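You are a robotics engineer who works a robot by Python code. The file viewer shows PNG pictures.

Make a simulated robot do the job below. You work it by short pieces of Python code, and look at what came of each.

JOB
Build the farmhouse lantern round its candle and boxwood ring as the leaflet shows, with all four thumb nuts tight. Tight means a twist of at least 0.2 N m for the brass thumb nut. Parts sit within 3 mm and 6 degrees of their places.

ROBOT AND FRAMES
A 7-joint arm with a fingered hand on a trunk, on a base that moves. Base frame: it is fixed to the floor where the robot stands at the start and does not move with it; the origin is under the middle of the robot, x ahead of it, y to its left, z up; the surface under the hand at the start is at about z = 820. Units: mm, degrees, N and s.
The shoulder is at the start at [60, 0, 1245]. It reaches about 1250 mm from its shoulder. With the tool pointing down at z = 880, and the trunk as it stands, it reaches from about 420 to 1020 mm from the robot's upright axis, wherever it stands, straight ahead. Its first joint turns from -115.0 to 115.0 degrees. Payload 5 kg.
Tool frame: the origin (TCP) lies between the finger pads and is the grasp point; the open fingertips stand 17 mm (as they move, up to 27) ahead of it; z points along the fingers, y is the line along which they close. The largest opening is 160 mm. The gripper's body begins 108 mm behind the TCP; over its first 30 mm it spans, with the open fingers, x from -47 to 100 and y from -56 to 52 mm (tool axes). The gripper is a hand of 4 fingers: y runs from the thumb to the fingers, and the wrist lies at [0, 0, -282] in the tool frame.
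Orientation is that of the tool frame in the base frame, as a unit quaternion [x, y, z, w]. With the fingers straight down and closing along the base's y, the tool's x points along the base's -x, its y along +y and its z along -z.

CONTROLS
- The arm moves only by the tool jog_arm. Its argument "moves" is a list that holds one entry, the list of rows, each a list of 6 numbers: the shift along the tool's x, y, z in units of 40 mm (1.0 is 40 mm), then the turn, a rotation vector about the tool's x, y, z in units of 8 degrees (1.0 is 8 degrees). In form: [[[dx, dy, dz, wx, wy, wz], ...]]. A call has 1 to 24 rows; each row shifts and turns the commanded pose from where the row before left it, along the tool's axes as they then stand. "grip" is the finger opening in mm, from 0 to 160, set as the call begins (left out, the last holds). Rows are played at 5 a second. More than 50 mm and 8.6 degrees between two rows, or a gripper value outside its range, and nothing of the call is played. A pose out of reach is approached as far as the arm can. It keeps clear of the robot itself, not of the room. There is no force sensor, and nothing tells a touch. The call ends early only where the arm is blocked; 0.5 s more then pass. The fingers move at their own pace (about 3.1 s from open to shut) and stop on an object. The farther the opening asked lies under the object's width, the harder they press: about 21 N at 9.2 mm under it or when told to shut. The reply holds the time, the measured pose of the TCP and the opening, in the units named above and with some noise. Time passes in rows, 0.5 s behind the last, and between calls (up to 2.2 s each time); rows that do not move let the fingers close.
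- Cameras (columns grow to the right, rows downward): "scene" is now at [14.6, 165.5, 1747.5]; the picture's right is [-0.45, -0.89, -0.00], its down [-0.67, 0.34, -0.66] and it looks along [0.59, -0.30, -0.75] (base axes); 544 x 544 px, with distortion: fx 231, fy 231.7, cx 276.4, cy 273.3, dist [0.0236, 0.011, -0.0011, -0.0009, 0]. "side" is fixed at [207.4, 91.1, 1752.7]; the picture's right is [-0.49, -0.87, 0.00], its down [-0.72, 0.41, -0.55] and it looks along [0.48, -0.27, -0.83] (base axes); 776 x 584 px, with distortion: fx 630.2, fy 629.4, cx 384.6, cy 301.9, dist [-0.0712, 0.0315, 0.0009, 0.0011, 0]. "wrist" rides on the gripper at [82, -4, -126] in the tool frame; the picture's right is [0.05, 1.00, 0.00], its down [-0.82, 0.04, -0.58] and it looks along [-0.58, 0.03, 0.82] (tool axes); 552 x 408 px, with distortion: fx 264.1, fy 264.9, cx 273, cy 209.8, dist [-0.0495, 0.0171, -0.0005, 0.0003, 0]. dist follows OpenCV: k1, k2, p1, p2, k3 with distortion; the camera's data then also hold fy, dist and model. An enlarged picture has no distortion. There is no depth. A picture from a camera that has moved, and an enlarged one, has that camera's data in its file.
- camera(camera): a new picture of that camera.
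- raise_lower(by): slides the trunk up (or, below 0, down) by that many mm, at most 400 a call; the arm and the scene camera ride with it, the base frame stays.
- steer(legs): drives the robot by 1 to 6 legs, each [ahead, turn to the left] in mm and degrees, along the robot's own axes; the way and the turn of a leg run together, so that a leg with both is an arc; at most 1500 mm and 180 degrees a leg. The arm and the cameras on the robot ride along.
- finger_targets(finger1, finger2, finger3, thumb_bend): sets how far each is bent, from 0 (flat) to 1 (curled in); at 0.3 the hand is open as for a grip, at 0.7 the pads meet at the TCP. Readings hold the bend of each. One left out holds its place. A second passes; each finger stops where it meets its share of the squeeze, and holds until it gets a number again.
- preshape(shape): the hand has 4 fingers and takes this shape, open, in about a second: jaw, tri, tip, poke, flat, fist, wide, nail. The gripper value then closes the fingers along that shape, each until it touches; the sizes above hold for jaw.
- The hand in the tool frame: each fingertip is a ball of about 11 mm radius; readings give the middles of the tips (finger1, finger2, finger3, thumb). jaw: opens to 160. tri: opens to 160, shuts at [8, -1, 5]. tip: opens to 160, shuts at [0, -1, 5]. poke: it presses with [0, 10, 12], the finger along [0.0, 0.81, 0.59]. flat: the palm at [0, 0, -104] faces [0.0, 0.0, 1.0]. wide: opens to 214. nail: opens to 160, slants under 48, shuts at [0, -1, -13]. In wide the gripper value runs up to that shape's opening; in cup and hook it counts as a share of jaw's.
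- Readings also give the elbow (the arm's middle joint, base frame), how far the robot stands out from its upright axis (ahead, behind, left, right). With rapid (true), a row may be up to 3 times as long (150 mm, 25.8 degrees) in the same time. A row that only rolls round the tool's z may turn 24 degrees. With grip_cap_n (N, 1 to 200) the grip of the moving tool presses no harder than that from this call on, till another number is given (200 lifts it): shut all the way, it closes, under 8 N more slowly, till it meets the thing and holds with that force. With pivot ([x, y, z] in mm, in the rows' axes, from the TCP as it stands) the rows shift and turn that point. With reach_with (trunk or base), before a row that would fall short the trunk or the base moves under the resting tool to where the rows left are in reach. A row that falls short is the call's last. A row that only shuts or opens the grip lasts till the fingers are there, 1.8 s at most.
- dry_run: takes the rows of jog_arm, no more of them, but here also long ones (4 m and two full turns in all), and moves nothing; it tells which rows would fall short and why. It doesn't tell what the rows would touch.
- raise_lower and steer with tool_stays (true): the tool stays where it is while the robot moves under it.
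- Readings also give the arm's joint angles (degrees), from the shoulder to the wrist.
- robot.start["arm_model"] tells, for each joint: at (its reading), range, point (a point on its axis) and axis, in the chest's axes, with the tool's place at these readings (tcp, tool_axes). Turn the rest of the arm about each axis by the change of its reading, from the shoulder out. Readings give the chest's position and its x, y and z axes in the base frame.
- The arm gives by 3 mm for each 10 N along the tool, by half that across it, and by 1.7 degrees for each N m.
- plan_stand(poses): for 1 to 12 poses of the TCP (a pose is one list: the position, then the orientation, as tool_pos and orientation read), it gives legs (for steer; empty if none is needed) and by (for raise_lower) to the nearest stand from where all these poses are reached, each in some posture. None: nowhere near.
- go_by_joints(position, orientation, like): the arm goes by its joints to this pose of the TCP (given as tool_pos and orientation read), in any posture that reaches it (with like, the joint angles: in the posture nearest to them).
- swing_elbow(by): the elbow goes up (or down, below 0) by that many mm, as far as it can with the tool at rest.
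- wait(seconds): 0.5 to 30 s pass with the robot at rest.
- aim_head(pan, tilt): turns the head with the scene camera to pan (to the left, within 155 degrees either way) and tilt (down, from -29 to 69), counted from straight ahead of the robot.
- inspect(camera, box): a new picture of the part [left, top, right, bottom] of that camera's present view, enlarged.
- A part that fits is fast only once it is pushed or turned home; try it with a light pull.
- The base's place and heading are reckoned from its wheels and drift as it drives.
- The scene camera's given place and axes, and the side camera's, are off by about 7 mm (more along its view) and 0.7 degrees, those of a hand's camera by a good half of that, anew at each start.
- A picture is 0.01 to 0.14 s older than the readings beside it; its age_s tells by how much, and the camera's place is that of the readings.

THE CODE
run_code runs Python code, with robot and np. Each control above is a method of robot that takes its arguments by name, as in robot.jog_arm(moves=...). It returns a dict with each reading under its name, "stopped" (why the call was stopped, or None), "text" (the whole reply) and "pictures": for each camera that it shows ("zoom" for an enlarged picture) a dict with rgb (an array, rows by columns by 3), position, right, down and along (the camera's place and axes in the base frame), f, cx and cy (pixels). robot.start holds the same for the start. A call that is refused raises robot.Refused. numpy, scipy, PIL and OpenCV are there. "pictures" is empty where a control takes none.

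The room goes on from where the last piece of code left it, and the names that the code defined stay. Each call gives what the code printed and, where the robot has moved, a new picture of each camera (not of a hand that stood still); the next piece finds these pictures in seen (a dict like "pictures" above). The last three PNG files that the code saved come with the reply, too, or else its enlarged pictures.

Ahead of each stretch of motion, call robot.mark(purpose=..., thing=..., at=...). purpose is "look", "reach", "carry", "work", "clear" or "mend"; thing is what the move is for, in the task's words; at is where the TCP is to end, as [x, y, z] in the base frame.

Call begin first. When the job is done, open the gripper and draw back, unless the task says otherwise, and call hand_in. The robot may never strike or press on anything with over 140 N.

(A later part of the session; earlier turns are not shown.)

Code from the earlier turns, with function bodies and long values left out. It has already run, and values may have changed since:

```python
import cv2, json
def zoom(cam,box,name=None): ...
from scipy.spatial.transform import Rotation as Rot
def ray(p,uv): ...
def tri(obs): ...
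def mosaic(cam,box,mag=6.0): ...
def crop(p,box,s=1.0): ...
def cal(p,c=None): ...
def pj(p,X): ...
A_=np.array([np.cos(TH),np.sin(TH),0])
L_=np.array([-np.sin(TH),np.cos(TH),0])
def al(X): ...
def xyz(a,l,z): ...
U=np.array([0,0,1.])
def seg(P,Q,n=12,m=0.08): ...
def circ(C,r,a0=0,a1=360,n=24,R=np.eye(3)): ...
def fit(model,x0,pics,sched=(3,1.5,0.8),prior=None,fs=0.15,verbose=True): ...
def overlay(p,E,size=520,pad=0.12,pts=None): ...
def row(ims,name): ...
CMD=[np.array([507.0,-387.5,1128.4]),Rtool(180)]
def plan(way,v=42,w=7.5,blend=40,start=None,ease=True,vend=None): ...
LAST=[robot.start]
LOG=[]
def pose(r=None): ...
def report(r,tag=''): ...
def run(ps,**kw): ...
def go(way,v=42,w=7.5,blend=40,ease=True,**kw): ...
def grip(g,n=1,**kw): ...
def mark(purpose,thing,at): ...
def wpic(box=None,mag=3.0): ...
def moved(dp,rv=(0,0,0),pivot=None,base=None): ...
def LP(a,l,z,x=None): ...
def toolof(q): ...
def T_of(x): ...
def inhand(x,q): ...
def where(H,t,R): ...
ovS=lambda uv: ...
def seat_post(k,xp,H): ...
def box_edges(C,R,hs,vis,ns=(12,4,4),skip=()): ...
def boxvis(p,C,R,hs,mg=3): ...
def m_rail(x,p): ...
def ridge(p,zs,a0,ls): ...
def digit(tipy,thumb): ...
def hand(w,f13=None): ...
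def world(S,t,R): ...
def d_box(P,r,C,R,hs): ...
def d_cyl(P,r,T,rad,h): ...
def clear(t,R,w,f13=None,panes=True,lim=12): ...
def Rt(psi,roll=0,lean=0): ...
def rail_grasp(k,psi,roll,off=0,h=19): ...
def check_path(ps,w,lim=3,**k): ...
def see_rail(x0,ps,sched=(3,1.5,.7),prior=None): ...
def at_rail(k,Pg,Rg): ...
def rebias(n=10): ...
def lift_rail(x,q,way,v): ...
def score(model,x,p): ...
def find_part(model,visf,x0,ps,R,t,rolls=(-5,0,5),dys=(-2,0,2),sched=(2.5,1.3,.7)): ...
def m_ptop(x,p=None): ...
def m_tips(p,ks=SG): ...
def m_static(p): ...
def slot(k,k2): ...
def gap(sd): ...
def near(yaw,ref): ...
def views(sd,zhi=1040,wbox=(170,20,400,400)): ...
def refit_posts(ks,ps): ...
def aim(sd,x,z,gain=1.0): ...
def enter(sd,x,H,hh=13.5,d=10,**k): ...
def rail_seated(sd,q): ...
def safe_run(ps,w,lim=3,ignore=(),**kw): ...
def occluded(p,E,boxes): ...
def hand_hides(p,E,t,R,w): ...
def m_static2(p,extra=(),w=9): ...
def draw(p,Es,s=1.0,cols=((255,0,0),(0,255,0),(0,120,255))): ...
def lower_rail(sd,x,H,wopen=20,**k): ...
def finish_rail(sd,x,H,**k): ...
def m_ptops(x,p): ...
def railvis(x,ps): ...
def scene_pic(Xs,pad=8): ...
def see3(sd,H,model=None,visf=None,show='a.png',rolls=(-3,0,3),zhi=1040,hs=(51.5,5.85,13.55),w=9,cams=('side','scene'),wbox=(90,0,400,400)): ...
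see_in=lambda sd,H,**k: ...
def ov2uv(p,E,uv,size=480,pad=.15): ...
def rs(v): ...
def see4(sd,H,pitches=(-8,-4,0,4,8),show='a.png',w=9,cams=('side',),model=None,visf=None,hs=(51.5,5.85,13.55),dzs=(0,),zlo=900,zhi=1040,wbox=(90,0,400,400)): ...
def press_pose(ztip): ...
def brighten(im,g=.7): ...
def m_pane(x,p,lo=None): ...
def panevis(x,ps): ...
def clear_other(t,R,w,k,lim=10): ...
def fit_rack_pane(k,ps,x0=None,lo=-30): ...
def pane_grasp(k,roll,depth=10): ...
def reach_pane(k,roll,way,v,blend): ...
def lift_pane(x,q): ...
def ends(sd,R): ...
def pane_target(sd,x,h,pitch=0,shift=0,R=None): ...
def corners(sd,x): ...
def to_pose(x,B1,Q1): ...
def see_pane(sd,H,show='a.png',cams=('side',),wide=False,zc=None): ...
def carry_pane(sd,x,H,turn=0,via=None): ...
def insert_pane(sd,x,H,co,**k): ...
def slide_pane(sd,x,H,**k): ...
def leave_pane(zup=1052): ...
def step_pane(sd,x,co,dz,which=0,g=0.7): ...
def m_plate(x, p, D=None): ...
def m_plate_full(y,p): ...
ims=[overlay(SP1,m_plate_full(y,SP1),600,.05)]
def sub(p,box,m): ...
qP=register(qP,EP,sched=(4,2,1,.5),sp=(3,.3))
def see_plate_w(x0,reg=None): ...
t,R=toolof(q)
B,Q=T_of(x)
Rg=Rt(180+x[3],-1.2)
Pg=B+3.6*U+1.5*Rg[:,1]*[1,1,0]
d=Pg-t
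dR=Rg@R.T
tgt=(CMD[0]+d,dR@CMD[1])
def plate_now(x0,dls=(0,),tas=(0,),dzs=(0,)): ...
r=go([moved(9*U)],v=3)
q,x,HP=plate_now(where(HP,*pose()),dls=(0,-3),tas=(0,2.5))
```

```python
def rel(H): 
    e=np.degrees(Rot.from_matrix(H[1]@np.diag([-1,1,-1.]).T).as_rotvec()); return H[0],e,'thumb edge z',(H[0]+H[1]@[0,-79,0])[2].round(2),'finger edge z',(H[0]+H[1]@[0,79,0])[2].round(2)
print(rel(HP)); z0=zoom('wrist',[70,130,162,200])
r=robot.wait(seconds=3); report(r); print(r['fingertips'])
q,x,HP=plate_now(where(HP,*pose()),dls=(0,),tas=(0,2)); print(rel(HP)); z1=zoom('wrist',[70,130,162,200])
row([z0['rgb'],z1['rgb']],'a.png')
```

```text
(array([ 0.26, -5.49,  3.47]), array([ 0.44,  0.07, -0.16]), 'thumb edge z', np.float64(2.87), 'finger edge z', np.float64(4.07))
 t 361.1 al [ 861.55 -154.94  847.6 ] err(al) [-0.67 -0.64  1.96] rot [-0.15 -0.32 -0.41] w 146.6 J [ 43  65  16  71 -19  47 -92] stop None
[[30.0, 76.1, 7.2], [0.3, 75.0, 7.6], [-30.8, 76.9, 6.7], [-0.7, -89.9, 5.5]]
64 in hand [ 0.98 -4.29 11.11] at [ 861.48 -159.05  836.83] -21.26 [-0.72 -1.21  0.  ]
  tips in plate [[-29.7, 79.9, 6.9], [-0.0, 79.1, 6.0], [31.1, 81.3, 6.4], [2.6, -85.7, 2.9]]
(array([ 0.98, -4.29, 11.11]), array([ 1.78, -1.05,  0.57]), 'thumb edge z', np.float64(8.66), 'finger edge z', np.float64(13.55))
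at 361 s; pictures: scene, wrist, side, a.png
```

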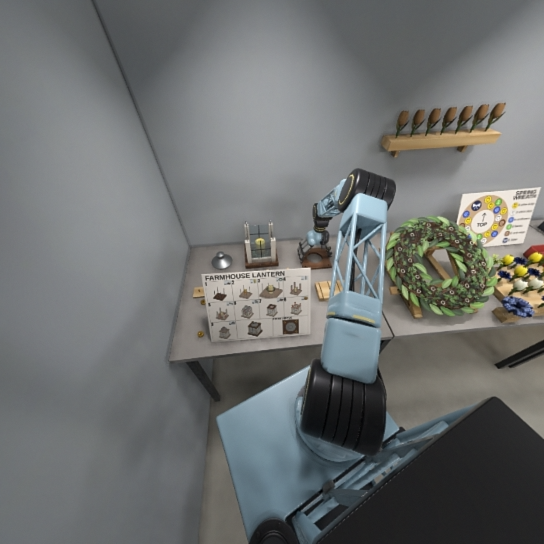

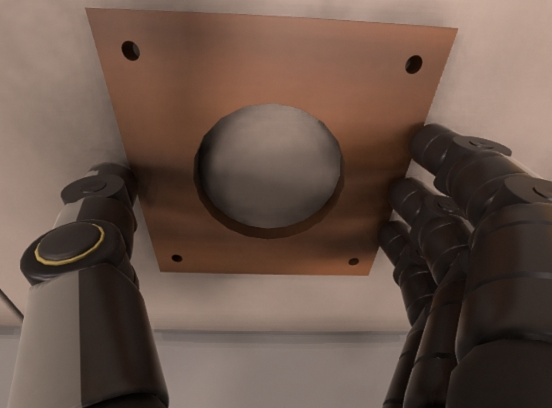

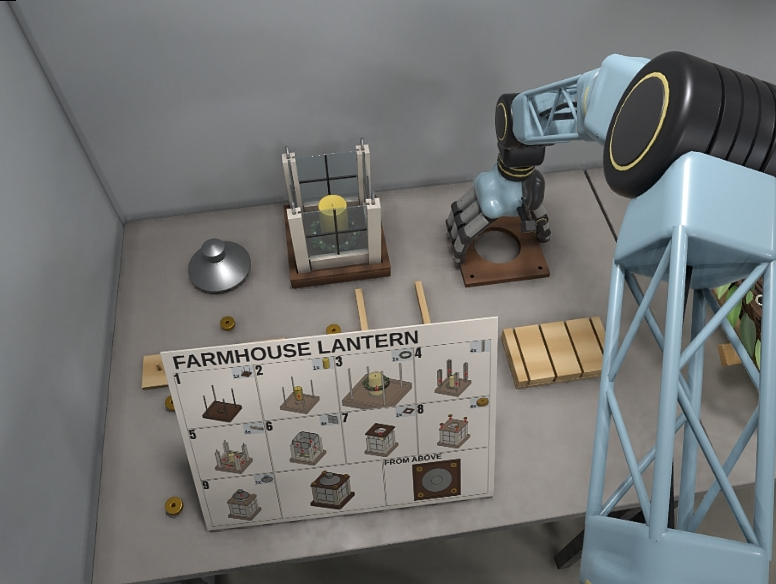

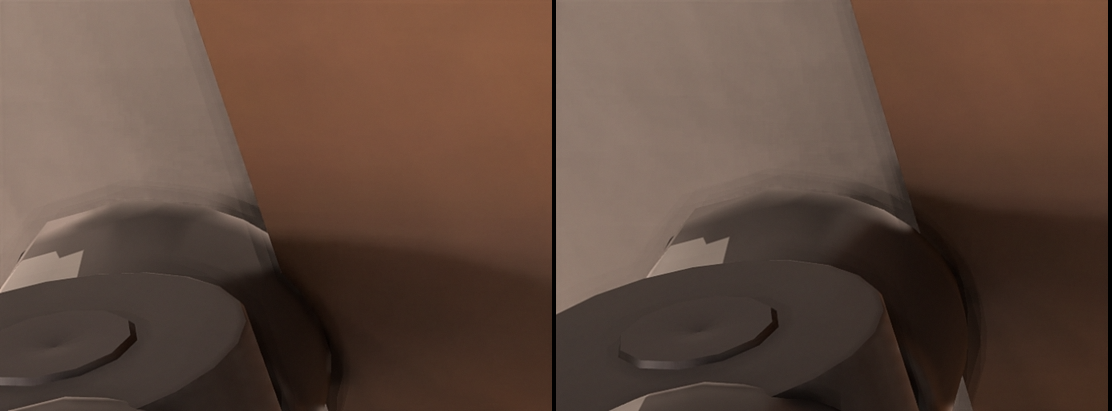

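```python
pS=cal(mosaic('side',[440,200,560,300],6)); best=None
for dl in (-3,0,3):
    xx=fit(m_plate,np.r_[xyz(861.5,-159+dl,832.8),-20.7,0,0],[pS],sched=(3,1.5,.8,.5),verbose=False); n=score(m_plate,xx,pS)
    if best is None or n>best[0]: best=(n,xx)
xs=best[1]; print(best[0],al(xs[:3]),xs[3:]); XP=np.r_[xs[:2],832.8,xs[3],0,0]
B,Q=T_of(XP); Rg=Rt(180+XP[3],0); Sg=B+Q@[0,-61.3,0]
mark('mend','top plate',Sg)
r=go([moved(22*U),(Sg+42*U,Rg)],v=[12,24],blend=8,grip=156)
r=robot.preshape(shape='nail'); report(r); print(r['fingertips'],r['bend'])
r=run(plan([(Sg+22*U,Rg)],v=2.2),grip=46,grip_cap_n=200); print(r['fingertips'],r['bend'])
r=grip(46,1)
```

```text
89 [ 861.78 -157.95  833.  ] [-20.57   0.02  -0.1 ]
 t 363.0 al [ 861.02 -219.41  874.8 ] err(al) [-1.22 -0.16  0.  ] rot [ 0.23  0.04 -0.17] w 155.8 J [ 47  65  17  68 -19  50 -96] stop None
 t 363.9 al [ 860.8  -219.39  875.  ] err(al) [-1.44 -0.14  0.2 ] rot [ 0.13 -0.09 -0.17] w 159.2 J [ 47  65  17  68 -19  50 -96] stop None
[[30.8, 118.8, -10.4], [-0.3, 91.4, 5.8], [-30.2, 124.0, -14.7], [0.1, -92.6, 4.7]] [0.05, 0.3, 0.02, 0.25]
 t 368.9 al [ 862.26 -219.58  856.  ] err(al) [ 0.02 -0.33  1.2 ] rot [ 0.11  0.02 -0.17] w 47.3 J [ 46  66  16  67 -20  49 -96] stop None
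[[29.5, 125.3, -15.4], [-0.1, 32.6, -12.3], [-30.0, 125.7, -15.0], [-0.4, -34.6, -13.5]] [0.01, 0.63, 0.01, 0.47]
 t 369.2 al [ 862.13 -219.52  856.3 ] err(al) [-0.11 -0.27  1.5 ] rot [ 0.13 -0.09 -0.17] w 47.3 J [ 46  66  16  67 -20  49 -96] stop None
   tips [[29.5, 125.3, -15.4], [-0.1, 32.6, -12.3], [-30.0, 125.7, -15.0], [-0.4, -34.6, -13.5]] bend [0.01, 0.63, 0.01, 0.47]
at 369 s; pictures: scene, wrist, side, 1351_zoom.png, 1352_zoom.png
```

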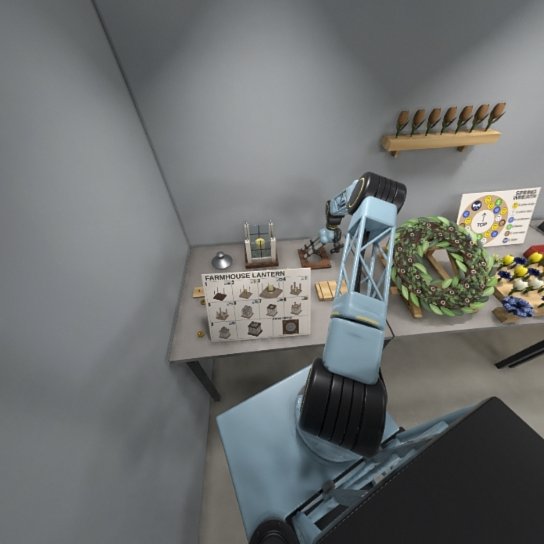

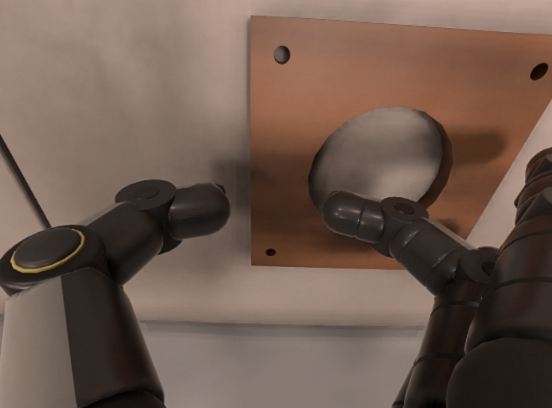

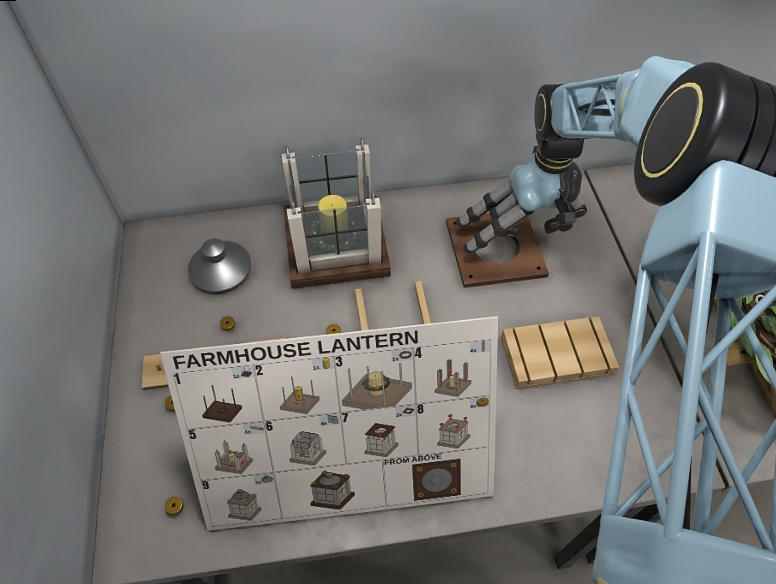

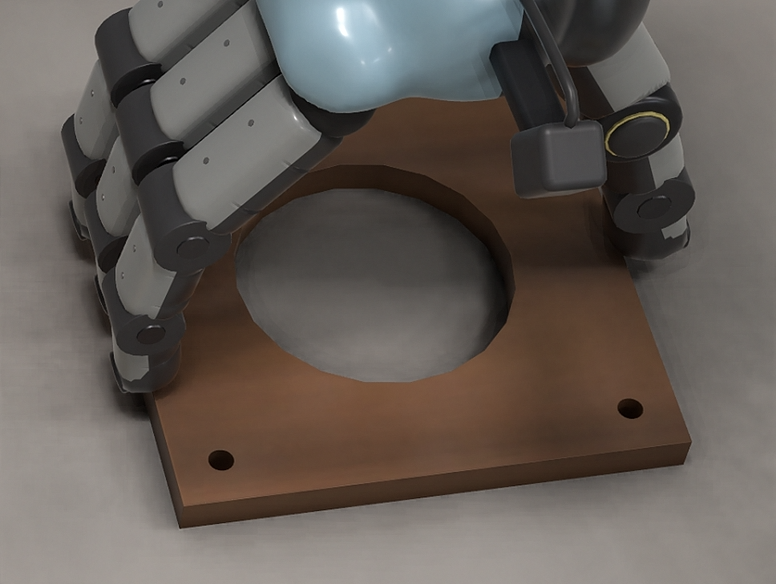

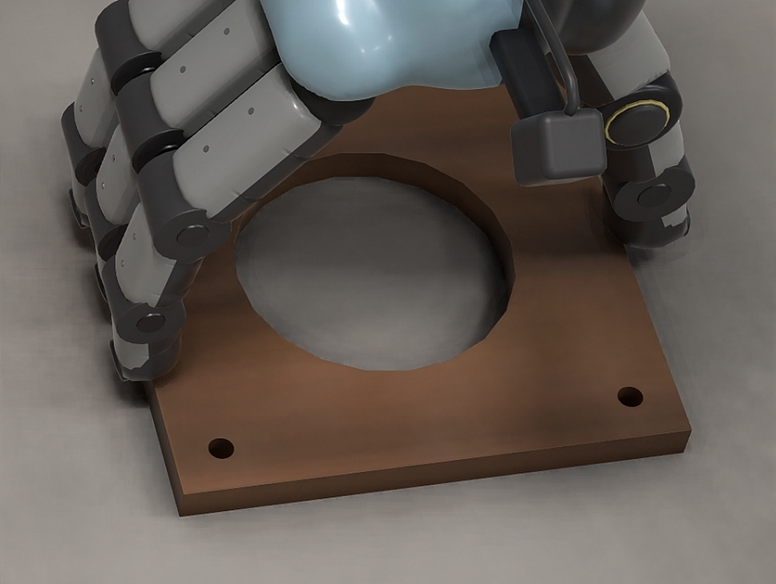

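```python
NW=cal(wpic([100,160,440,290],5))
a=zoom('wrist',[160,165,252,235]); b=zoom('wrist',[310,175,402,245]); c=zoom('side',[490,165,620,263])
row([a['rgb'],b['rgb']],'a.png'); row([c['rgb'],zoom('scene',[290,215,360,285])['rgb']],'b.png')
```

```text
at 369 s; pictures: a.png, b.png
```

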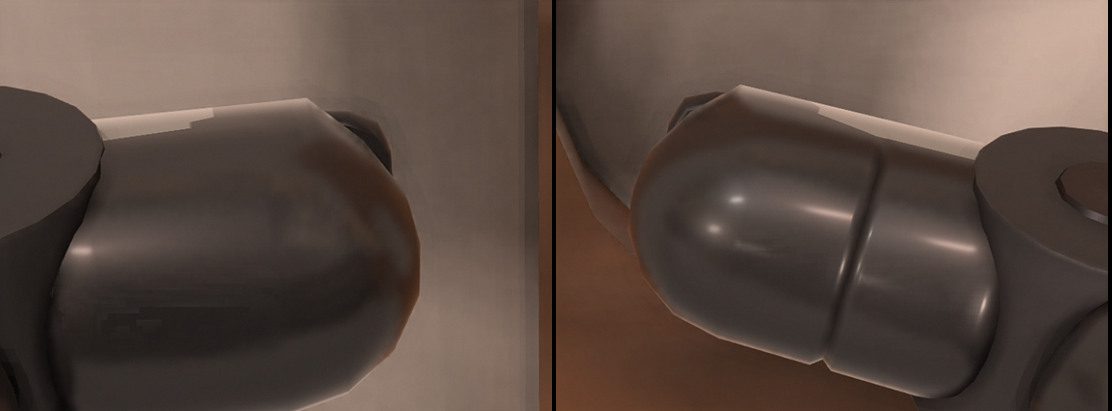

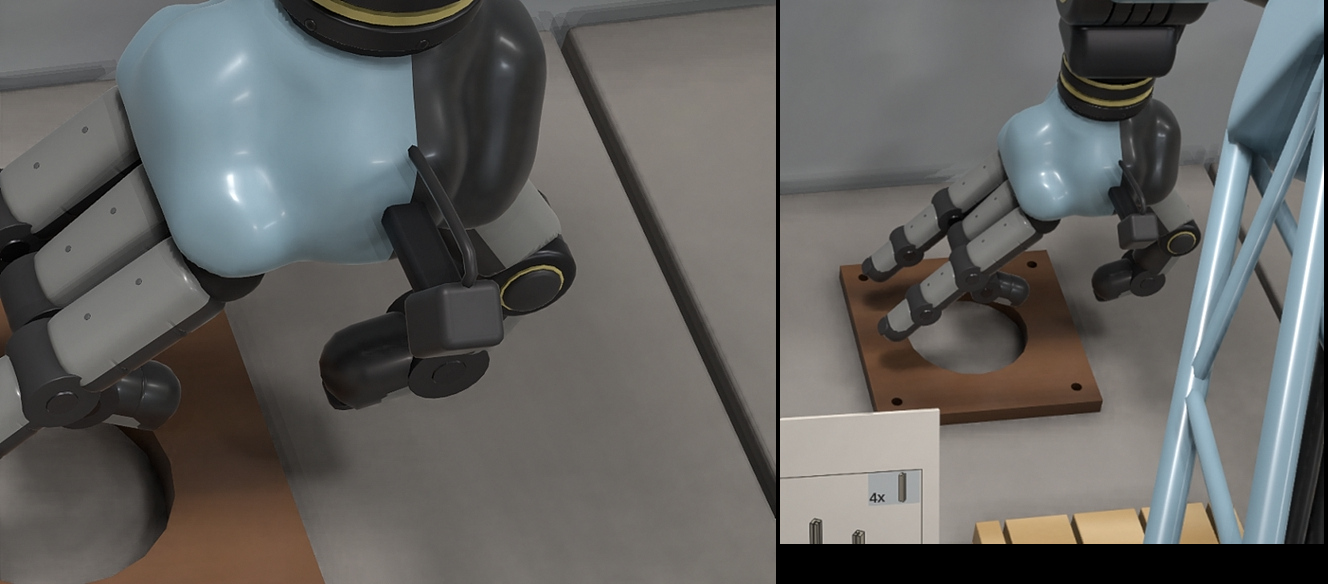

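```python
t,R=pose()
sT=cal(zoom('side',[520,205,650,303])); sT['cam']='side'
wT=cal(NW); tw,Rw=toolof(wT)
tips=np.array(LAST[0]['fingertips'])
def ballE(p,C,r):
    v=C-p['position']; v/=np.linalg.norm(v); a=np.cross(v,U); a/=np.linalg.norm(a); b=np.cross(v,a); return circ(C,r,n=36,R=np.c_[a,b,v])
ims=[]
for p,i,m in ((wT,3,1),(wT,1,1),(sT,3,1),(sT,1,1)):
    C=tw+Rw@tips[i]; E=ballE(p,C,11); ims.append(overlay(p,E,400,.9))
row(ims,'a.png'); print(tw-t)
for p,i in ((wT,3),(wT,1),(sT,3),(sT,1)): 
    u=pj(p,ballE(p,tw+Rw@tips[i],11)[:,:3]); lo,hi=u.min(0),u.max(0); c=(lo+hi)/2; h=max(hi-lo)/2*1.9+5; print(c,h)
```

```text
Traceback (most recent call last):
  File "code144", line 2, in <module>
    sT=cal(zoom('side',[520,205,650,303])); sT['cam']='side'
  File "code10", line 6, in cal
    c=CAL[p['cam']] if c is None else c
          ~^^^^^^^
KeyError: 'cam'
at 369 s; pictures: 1370_zoom.png
```

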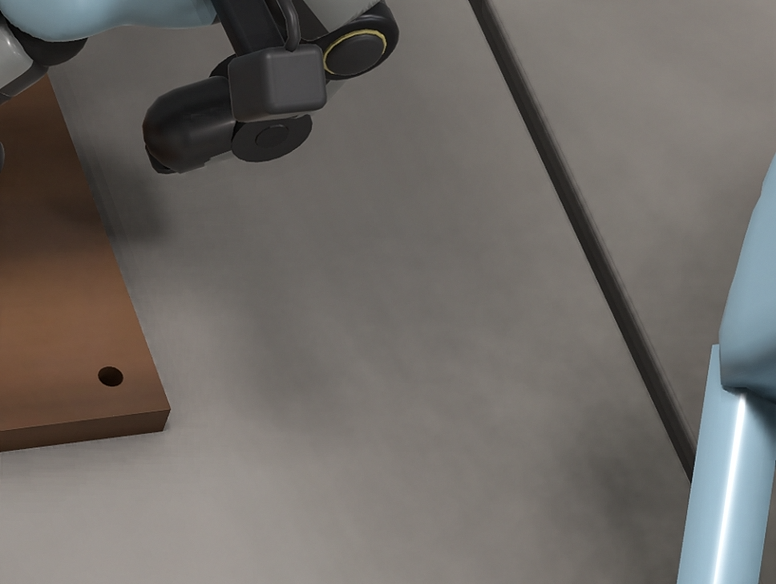

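```python
sT=cal(mosaic('side',[480,170,610,268],6))
wT=cal(NW); tw,Rw=toolof(wT)
tips=np.array(LAST[0]['fingertips'])
def ballE(p,C,r):
    v=C-p['position']; v/=np.linalg.norm(v); a=np.cross(v,U); a/=np.linalg.norm(a); b=np.cross(v,a); return circ(C,r,n=36,R=np.c_[a,b,v])
ims=[];CR=[]
for p,i in ((wT,3),(wT,1),(sT,3),(sT,1)):
    C=tw+Rw@tips[i]; E=ballE(p,C,11); u=pj(p,E[:,:3]); lo,hi=u.min(0),u.max(0); c=(lo+hi)/2; h=max(hi-lo)/2*1.7
    qq=crop(p,[c[0]-h,c[1]-h,c[0]+h,c[1]+h],400/(2*h)); im=(255*(qq['rgb']/255.)**0.6).astype(np.uint8).copy(); CR.append(qq)
    for v in pj(qq,E[:,:3]): cv2.circle(im,(int(v[0]*16),int(v[1]*16)),14,(255,0,0),-1,cv2.LINE_AA,4)
    ims.append(im)
row(ims,'a.png'); print([i.shape for i in ims])
```

```text
[(400, 400, 3), (399, 399, 3), (401, 398, 3), (397, 400, 3)]
at 369 s; pictures: a.png
```

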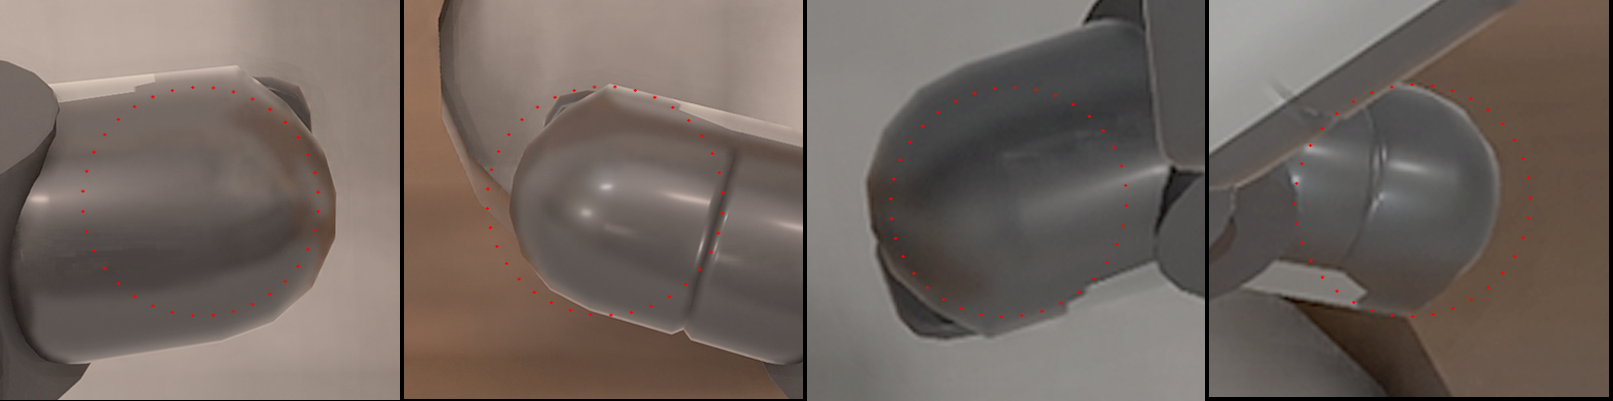

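```python
B,Q=T_of(XP); Rg=Rt(180+XP[3],-2.5)
# fingers' tips at y=-3 of the hole, thumb 5 mm outside the edge; tips lie 1.9 mm further toward +y than they read
Sg=B+Q@[0,-50.8,0]
r=go([(Sg+40*U,Rg)],v=14)
r=robot.preshape(shape='jaw'); report(r)
r=run(plan([(Sg+25*U,Rg)],v=2.2),grip=68); print(r['fingertips'],r['bend'])
q,x,HP=plate_now(XP); row([overlay(q,m_plate(x,q),600,.1)],'a.png'); t,R=toolof(q); print('true-cmd',al(t-CMD[0]))
```

```text
t 370.2 al [ 860.98 -208.71  873.3 ] err(al) [-1.18  0.04  0.5 ] rot [-0.07  0.09 -0.05] w 47.3 J [ 47  65  18  68 -18  51 -97] stop None
 t 371.1 al [ 861.23 -208.51  873.3 ] err(al) [-0.93  0.24  0.5 ] rot [ 0.15  0.14 -0.18] w 159.0 J [ 47  65  18  68 -18  51 -97] stop None
 t 375.3 al [ 860.49 -209.65  857.  ] err(al) [-1.67 -0.9  -0.8 ] rot [ 0.15  0.14 -0.18] w 67.1 J [ 47  66  18  67 -18  50 -97] stop None
[[30.0, 44.1, 5.5], [0.3, 43.7, 6.3], [-30.2, 44.2, 5.8], [-0.4, -46.1, 4.0]] [0.53, 0.53, 0.53, 0.53]
97 in hand [-0.49 52.26 27.76] at [ 862.92 -155.83  832.53] -20.57 [-0.01 -0.07  0.  ]
  tips in plate [[-30.4, -9.1, 22.0], [-0.7, -9.5, 21.1], [29.8, -9.1, 21.5], [-0.2, -99.3, 19.3]]
true-cmd [ 0.64 -0.53  0.12]
at 375 s; pictures: scene, wrist, side, a.png
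```

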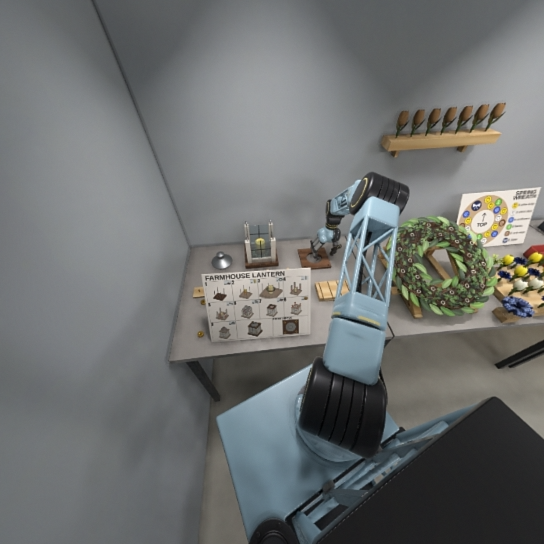

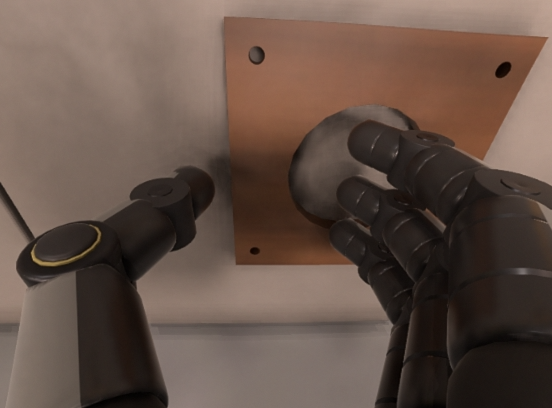

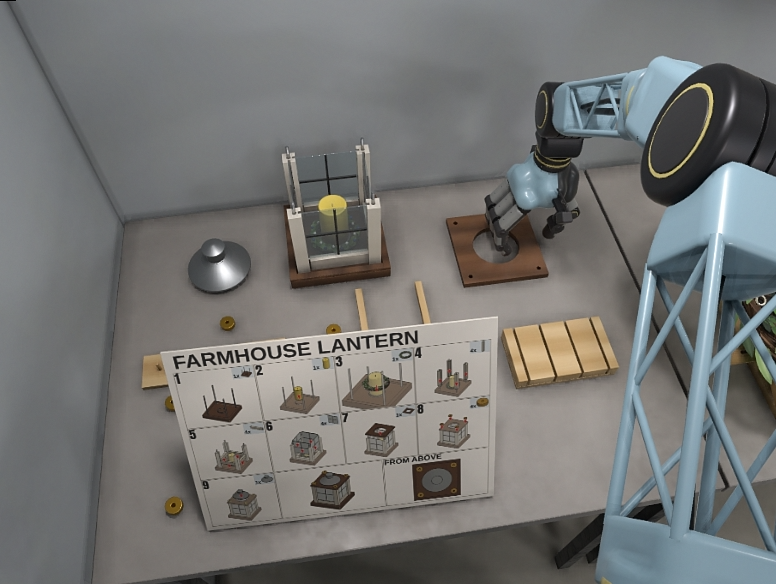

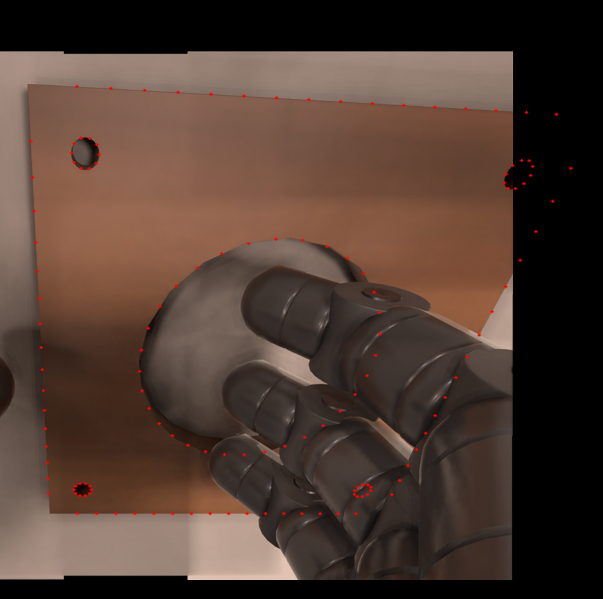

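```python
def plate_now(x0,dls=(0,),tas=(0,),dzs=(0,),box=[200,0,552,300]):
    q=cal(wpic(box,3)); t,R=toolof(q); best=None; E0=m_plate(x0,q); w=LAST[0]['gripper_width']
    vis=~hand_hides(q,E0,t,R,w); mod=lambda x,p: m_plate(x,p)[vis]
    for dl in dls:
      for ta in tas:
       for dz in dzs:
        xx=fit(mod,x0+np.r_[dl*L_+dz*U,0,ta*A_[:2]],[q],sched=(3,1.5,.8,.5),verbose=False); n=score(mod,xx,q)
        if best is None or n>best[0]: best=(n,xx)
    n,x=best; H=inhand(x,q); print(n,'/',vis.sum(),'in hand',H[0],'at',al(x[:3]),x[3].round(2),al(np.r_[x[4:6],0]))
    print('  tips in plate',[(H[1].T@(np.array(f)-H[0])).round(1).tolist() for f in LAST[0]['fingertips']]); return q,x,H
w=moved(3.4*Q[:,1]+0.3*Q[:,0]-12*U,(0.4*A_)); 
r=go([w,(w[0]-10*U,w[1])],v=[7,3],blend=2)
q,x,HP=plate_now(x); row([overlay(q,m_plate(x,q),600,.1),zoom('side',[450,190,580,288])['rgb']],'a.png'); t,R=toolof(q); print('true-cmd',al(t-CMD[0]))
```

```text
t 377.2 al [ 861.9  -205.79  839.6 ] err(al) [-0.54 -0.44  3.8 ] rot [-0.65 -0.17 -0.19] w 68.0 J [ 47  68  17  67 -19  49 -96] stop None
92 / 95 in hand [ 0.06 49.84  9.18] at [ 860.93 -155.31  832.91] -20.73 [-0.09 -0.02  0.  ]
  tips in plate [[-30.0, -5.8, 3.4], [-0.3, -6.3, 2.6], [30.2, -5.8, 3.2], [0.0, -97.5, 1.3]]
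true-cmd [-1.3  -0.13  4.27]
at 377 s; pictures: scene, wrist, side, a.png
```

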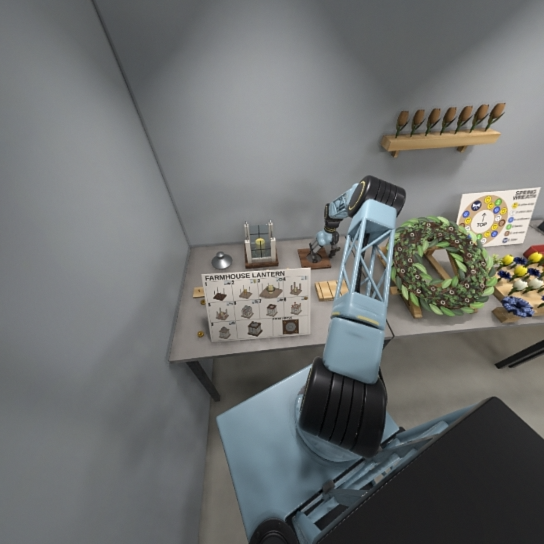

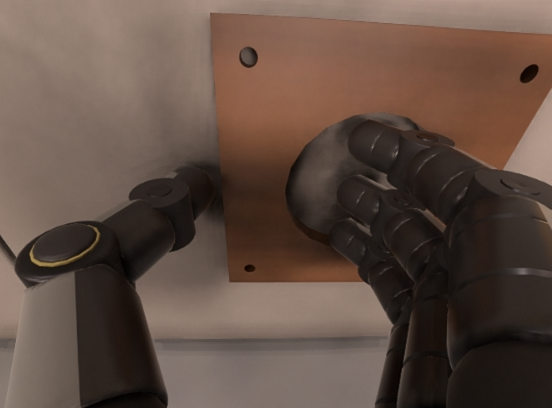

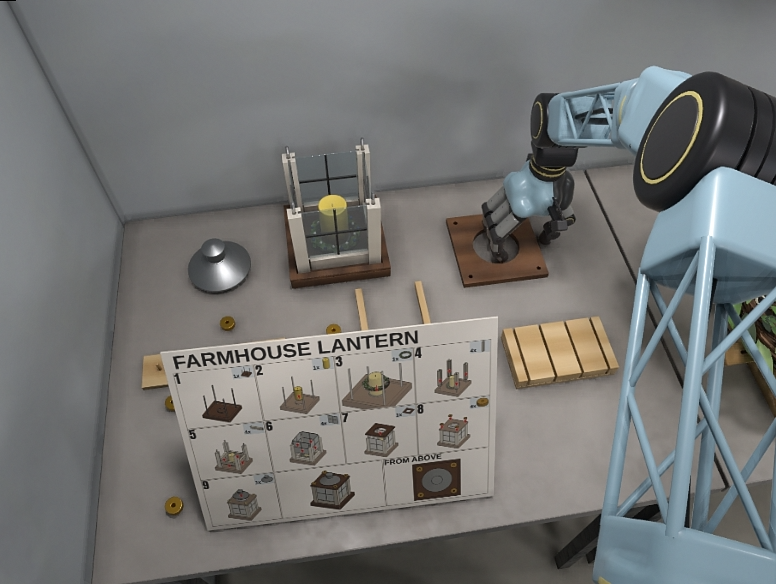

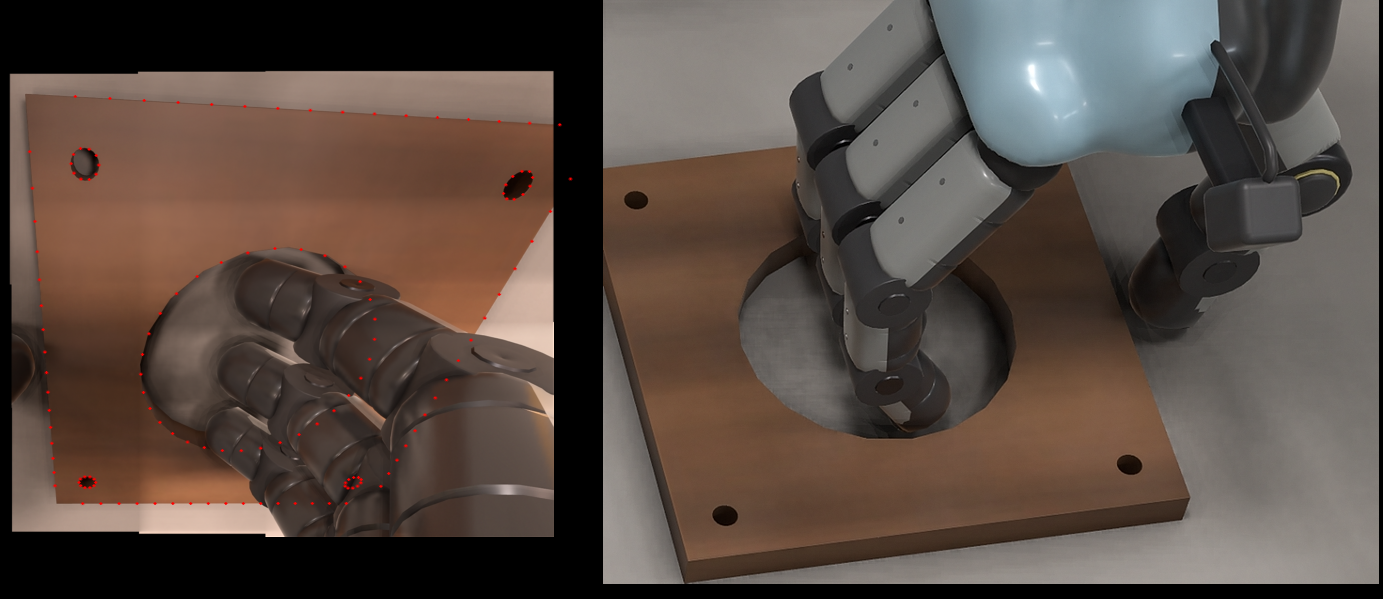

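```python
for i,(c,a,p,b,j) in enumerate(LOG):
    e=al(p-c)
    if abs(e[2]-np.median([al(L[2]-L[0])[2] for L in LOG[max(0,i-4):i+5]]))>2.2: print(i,al(c).round(),e.round(1))
print(len(LOG))
```

```text
18 [912. 139. 864.] [-0.6  3.1  2.8]
30 [849.  71. 923.] [-0.8  1.3  1.5]
49 [ 975.  200. 1059.] [2.7 0.7 1.7]
94 [ 760. -245. 1036.] [-1.5  2.4 -2.1]
104 [848. 133. 893.] [ 1.1 -0.7  1.3]
113 [911. 203. 988.] [0.6 0.3 2. ]
122 [913.  76. 988.] [-0.8  0.9  2. ]
142 [ 975.  143. 1039.] [-0.2 -0.4 -1.3]
163 [ 862. -205.  836.] [-0.5 -0.4  3.8]
164
at 377 s; pictures: none, as the robot has not moved
```

```python
XP=np.r_[xyz(861.3,-155.5,832.8),-20.65,0,0]; B,Q=T_of(XP); Rg=Rt(180+XP[3],0.75); Sg=B+Q@[0,-16,0]
mark('mend','top plate',Sg)
run(plan([moved(14*U),(Sg+28*U-20*Q[:,1],Rg)],v=[7,9],blend=3)[:-1])
r=run(plan([(Sg+28*U,Rg)],v=5),grip=130); print(r['fingertips'],r['bend'])
r=robot.finger_targets(finger1=0.14,finger2=0.14,finger3=0.14); report(r); print(r['fingertips'],r['bend'])
q,x,HP=plate_now(XP,box=[60,0,552,300]); t,R=toolof(q); print('true-cmd',al(t-CMD[0]))
row([overlay(q,m_plate(x,q),600,.5)],'a.png')
```

```text
t 378.6 al [ 860.11 -192.77  860.  ] err(al) [-1.53  0.49  0.6 ] rot [ 0.24 -0.36 -0.21] w 68.1 J [ 45  65  16  70 -20  48 -94] stop None
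 t 380.3 al [ 860.5  -171.73  860.4 ] err(al) [-0.9  -0.23 -0.4 ] rot [ 0.21 -0.21 -0.08] w 129.6 J [ 43  64  15  71 -20  47 -92] stop None
[[29.9, 74.9, 7.4], [-0.3, 75.6, 7.5], [-29.8, 75.4, 7.2], [-0.1, -76.3, 3.8]] [0.38, 0.38, 0.38, 0.38]
 t 381.6 al [ 860.57 -171.92  860.3 ] err(al) [-0.83 -0.42 -0.5 ] rot [ 0.32 -0.19 -0.08] w 161.1 J [ 43  64  15  71 -20  47 -92] stop None
[[30.0, 95.9, 2.0], [0.4, 96.4, 2.4], [-30.5, 93.6, 1.8], [0.8, -77.8, 4.5]] [0.27, 0.26, 0.28, 0.35]
127 / 129 in hand [-0.67 16.69 27.35] at [ 862.24 -155.06  832.83] -20.64 [0. 0. 0.]
  tips in plate [[-30.6, 79.5, 24.5], [-1.0, 79.9, 24.2], [29.9, 77.1, 24.9], [-1.7, -94.3, 23.7]]
true-cmd [ 0.15  0.01 -0.47]
at 382 s; pictures: scene, wrist, side, a.png
```

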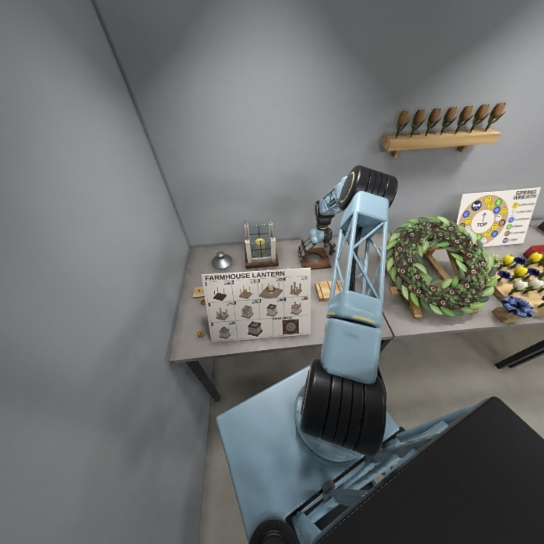

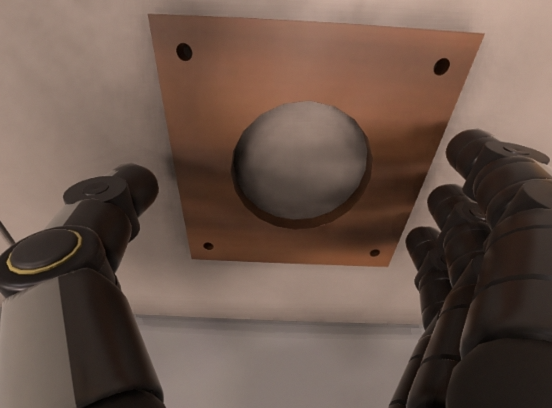

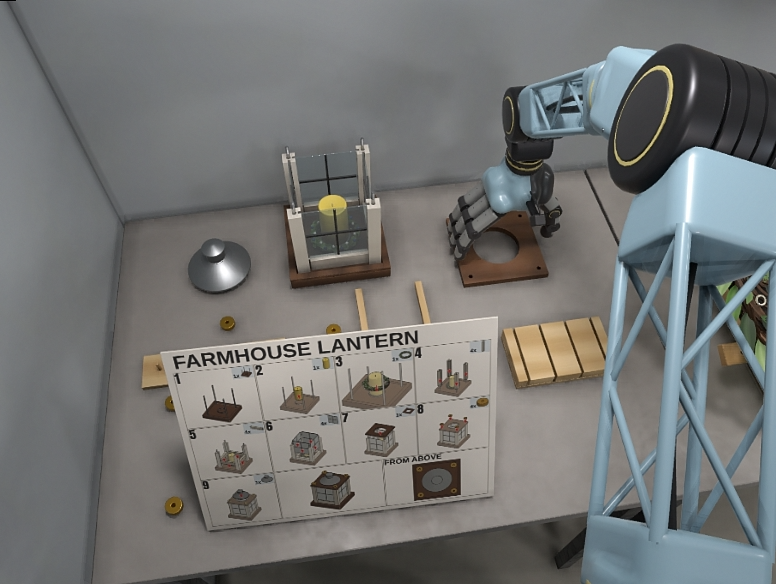

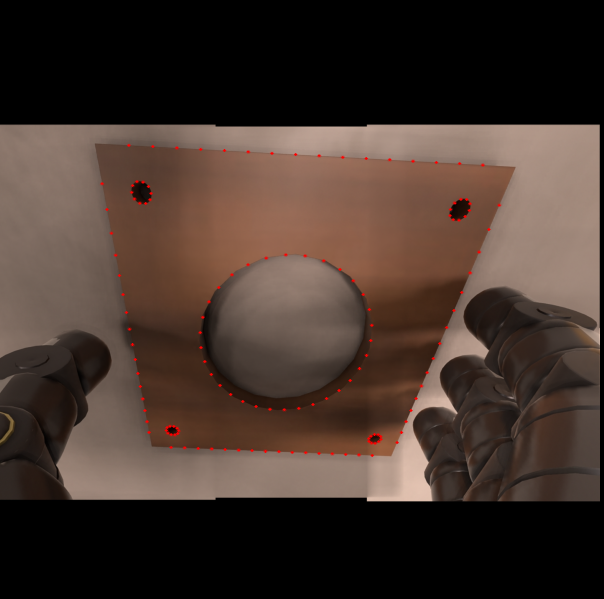

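```python
r=robot.wait(seconds=1.0); report(r); print(r['fingertips'],r['bend'])
q,x,HP=plate_now(XP,box=[0,0,552,300]); t,R=toolof(q)
pS=cal(mosaic('side',[440,170,570,268],6))
def showhand(p,size=700):
    P=[]
    for i,f in enumerate(r['fingertips']):
        C=t+R@(np.array(f)+[0,1.9,0]); P+= [ballE(p,C,11),seg(C,C+25*U,8)]
    return overlay(p,np.vstack(P),size,.15)
row([showhand(q,800),showhand(pS,800)],'a.png')
```

```text
t 382.6 al [ 860.6  -172.01  860.3 ] err(al) [-0.79 -0.51 -0.5 ] rot [ 0.32 -0.19 -0.08] w 175.1 J [ 43  64  15  71 -20  47 -92] stop None
[[30.4, 110.2, -2.4], [-0.3, 111.0, -3.5], [-30.7, 108.9, -3.1], [0.8, -77.8, 4.5]] [0.15, 0.14, 0.15, 0.34]
133 / 136 in hand [-0.68 16.73 27.34] at [ 862.26 -155.02  832.84] -20.64 [ 0.   -0.01  0.  ]
  tips in plate [[-31.0, 93.8, 28.8], [-0.3, 94.6, 29.9], [30.1, 92.4, 29.7], [-1.7, -94.3, 23.7]]
at 383 s; pictures: scene, wrist, side, a.png
```

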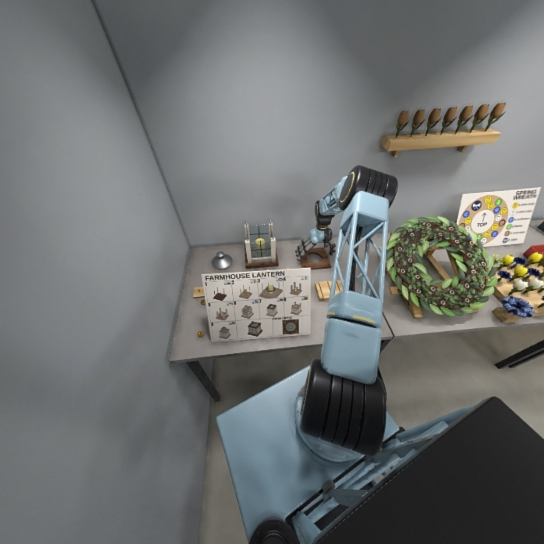

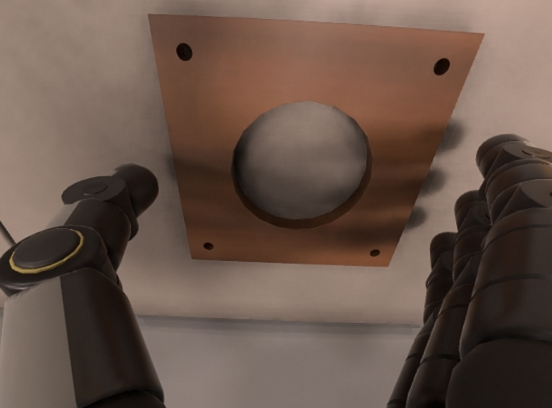

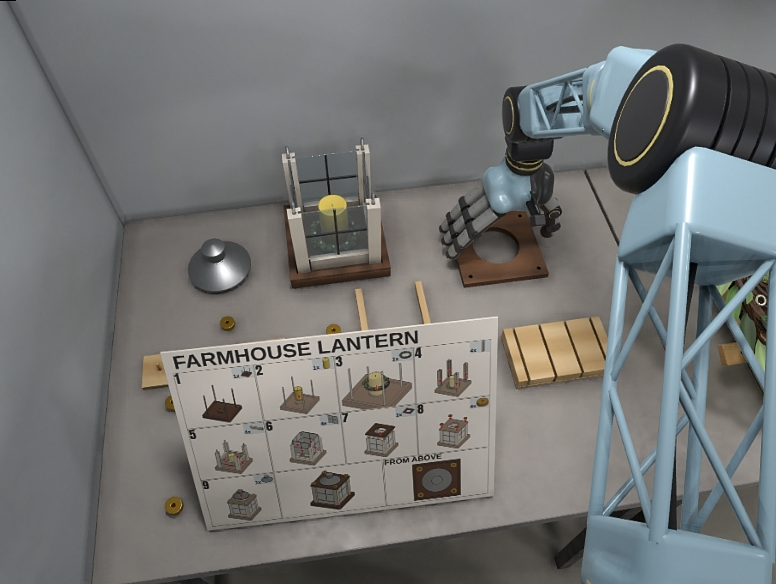

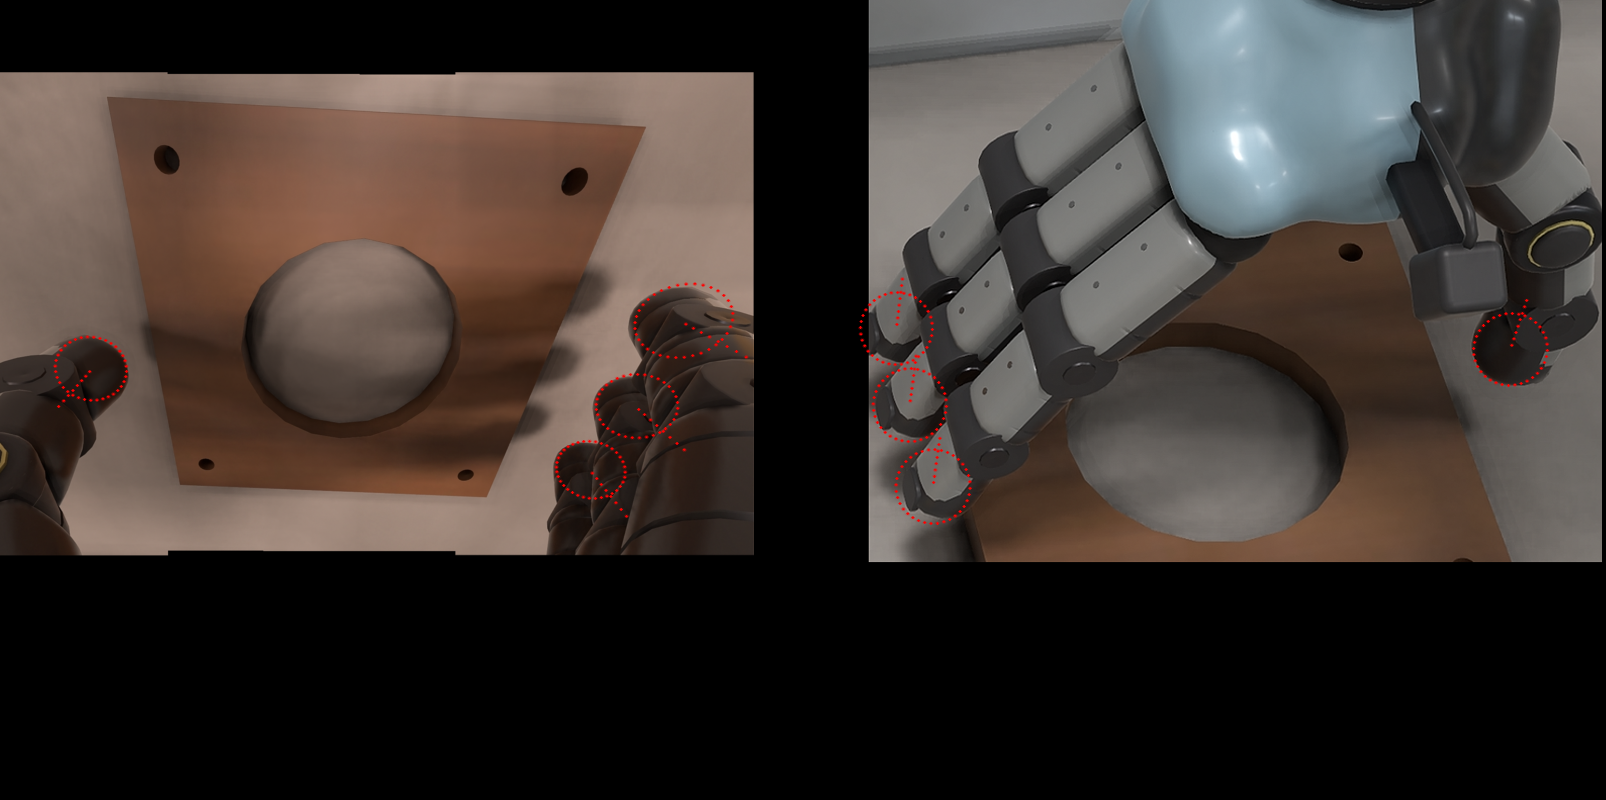

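```python
a=cal(wpic([60,165,152,233],6)); b=cal(wpic([460,120,552,188],6))
def around2(p,X,h,size):
    u=pj(p,np.array([X]))[0]; s=h*p['f']/((X-p['position'])@p['along']); return crop(p,[u[0]-s,u[1]-s,u[0]+s,u[1]+s],size/(2*s))
Ct=t+R@np.array([14,-82,-17]); Cf=t+R@np.array([42,97,-25])
pS2=cal(mosaic('side',[480,170,610,268],6))
CRS=[around2(a,Ct,20,400),around2(pS2,Ct,20,400),around2(b,Cf,20,400),around2(pS,Cf,20,400)]
row([(255*(c['rgb']/255.)**.6).astype(np.uint8)[:400,:400] for c in CRS],'a.png'); print([c['rgb'].shape for c in CRS])
```

```text
[(399, 399, 3), (400, 400, 3), (399, 400, 3), (401, 401, 3)]
at 383 s; pictures: a.png
```

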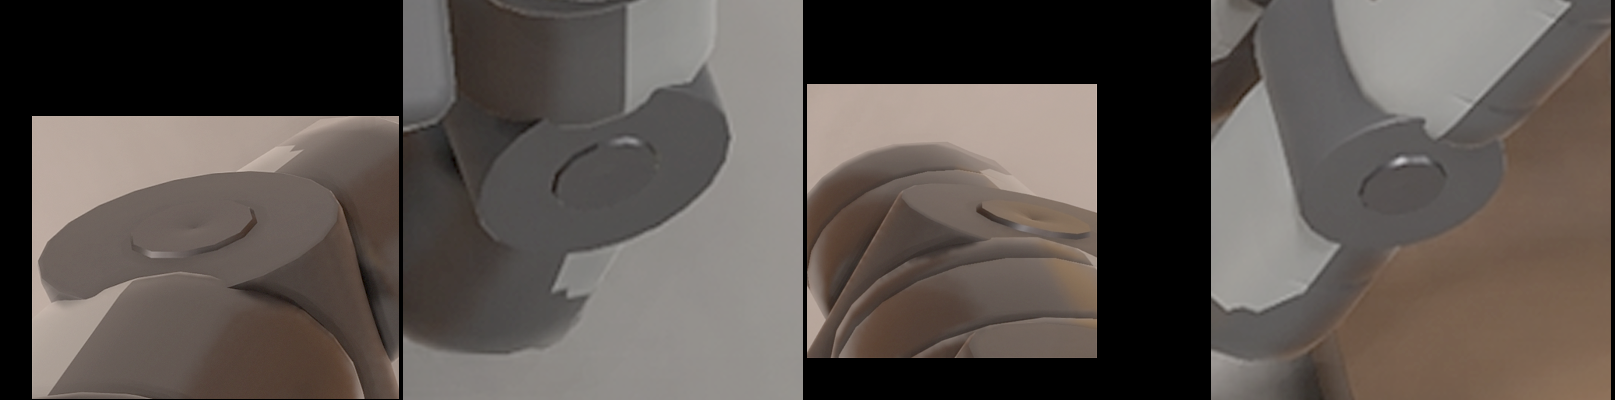

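```python
Xt,e1=tri([(CRS[0],(194,226)),(CRS[1],(606-403,175))]); Xf,e2=tri([(CRS[2],(1035-807,217)),(CRS[3],(1404-1211,186))])
t1,R1=toolof(a); print(R1.T@(Xt-t1),e1,R1.T@(Xf-t1),e2)
def disc(p,uv,xx):
    t1,R1=toolof(p); o,v=ray(p,uv); o=R1.T@(o-t1); v=R1.T@v; return o+v*(xx-o[0])/v[0]
print(disc(CRS[0],(194,226),14.5),disc(CRS[2],(228,217),42))
# stored picture at opening 172 (thumb -99.4, fingers 97)
tq,Rq=toolof(qP); c1=around2(qP,tq+Rq@np.array([14,-95,-20]),22,400); c2=around2(qP,tq+Rq@np.array([42,92,-22]),22,400)
tq,Rq=toolof(wT); c3=around2(wT,tq+Rq@np.array([14,-55,-18]),22,400); c4=around2(wT,tq+Rq@np.array([12,55,-18]),22,400)
CR2=[c1,c2,c3,c4]; row([(255*(c['rgb']/255.)**.6).astype(np.uint8)[:396,:396] for c in CR2],'a.png')
```

```text
[ 11.86 -82.4  -18.5 ] [0.0, 0.0] [ 41.41  98.1  -27.38] [0.2, 0.2]
[ 14.5  -79.1  -22.83] [ 42.    95.85 -29.57]
at 383 s; pictures: a.png
```

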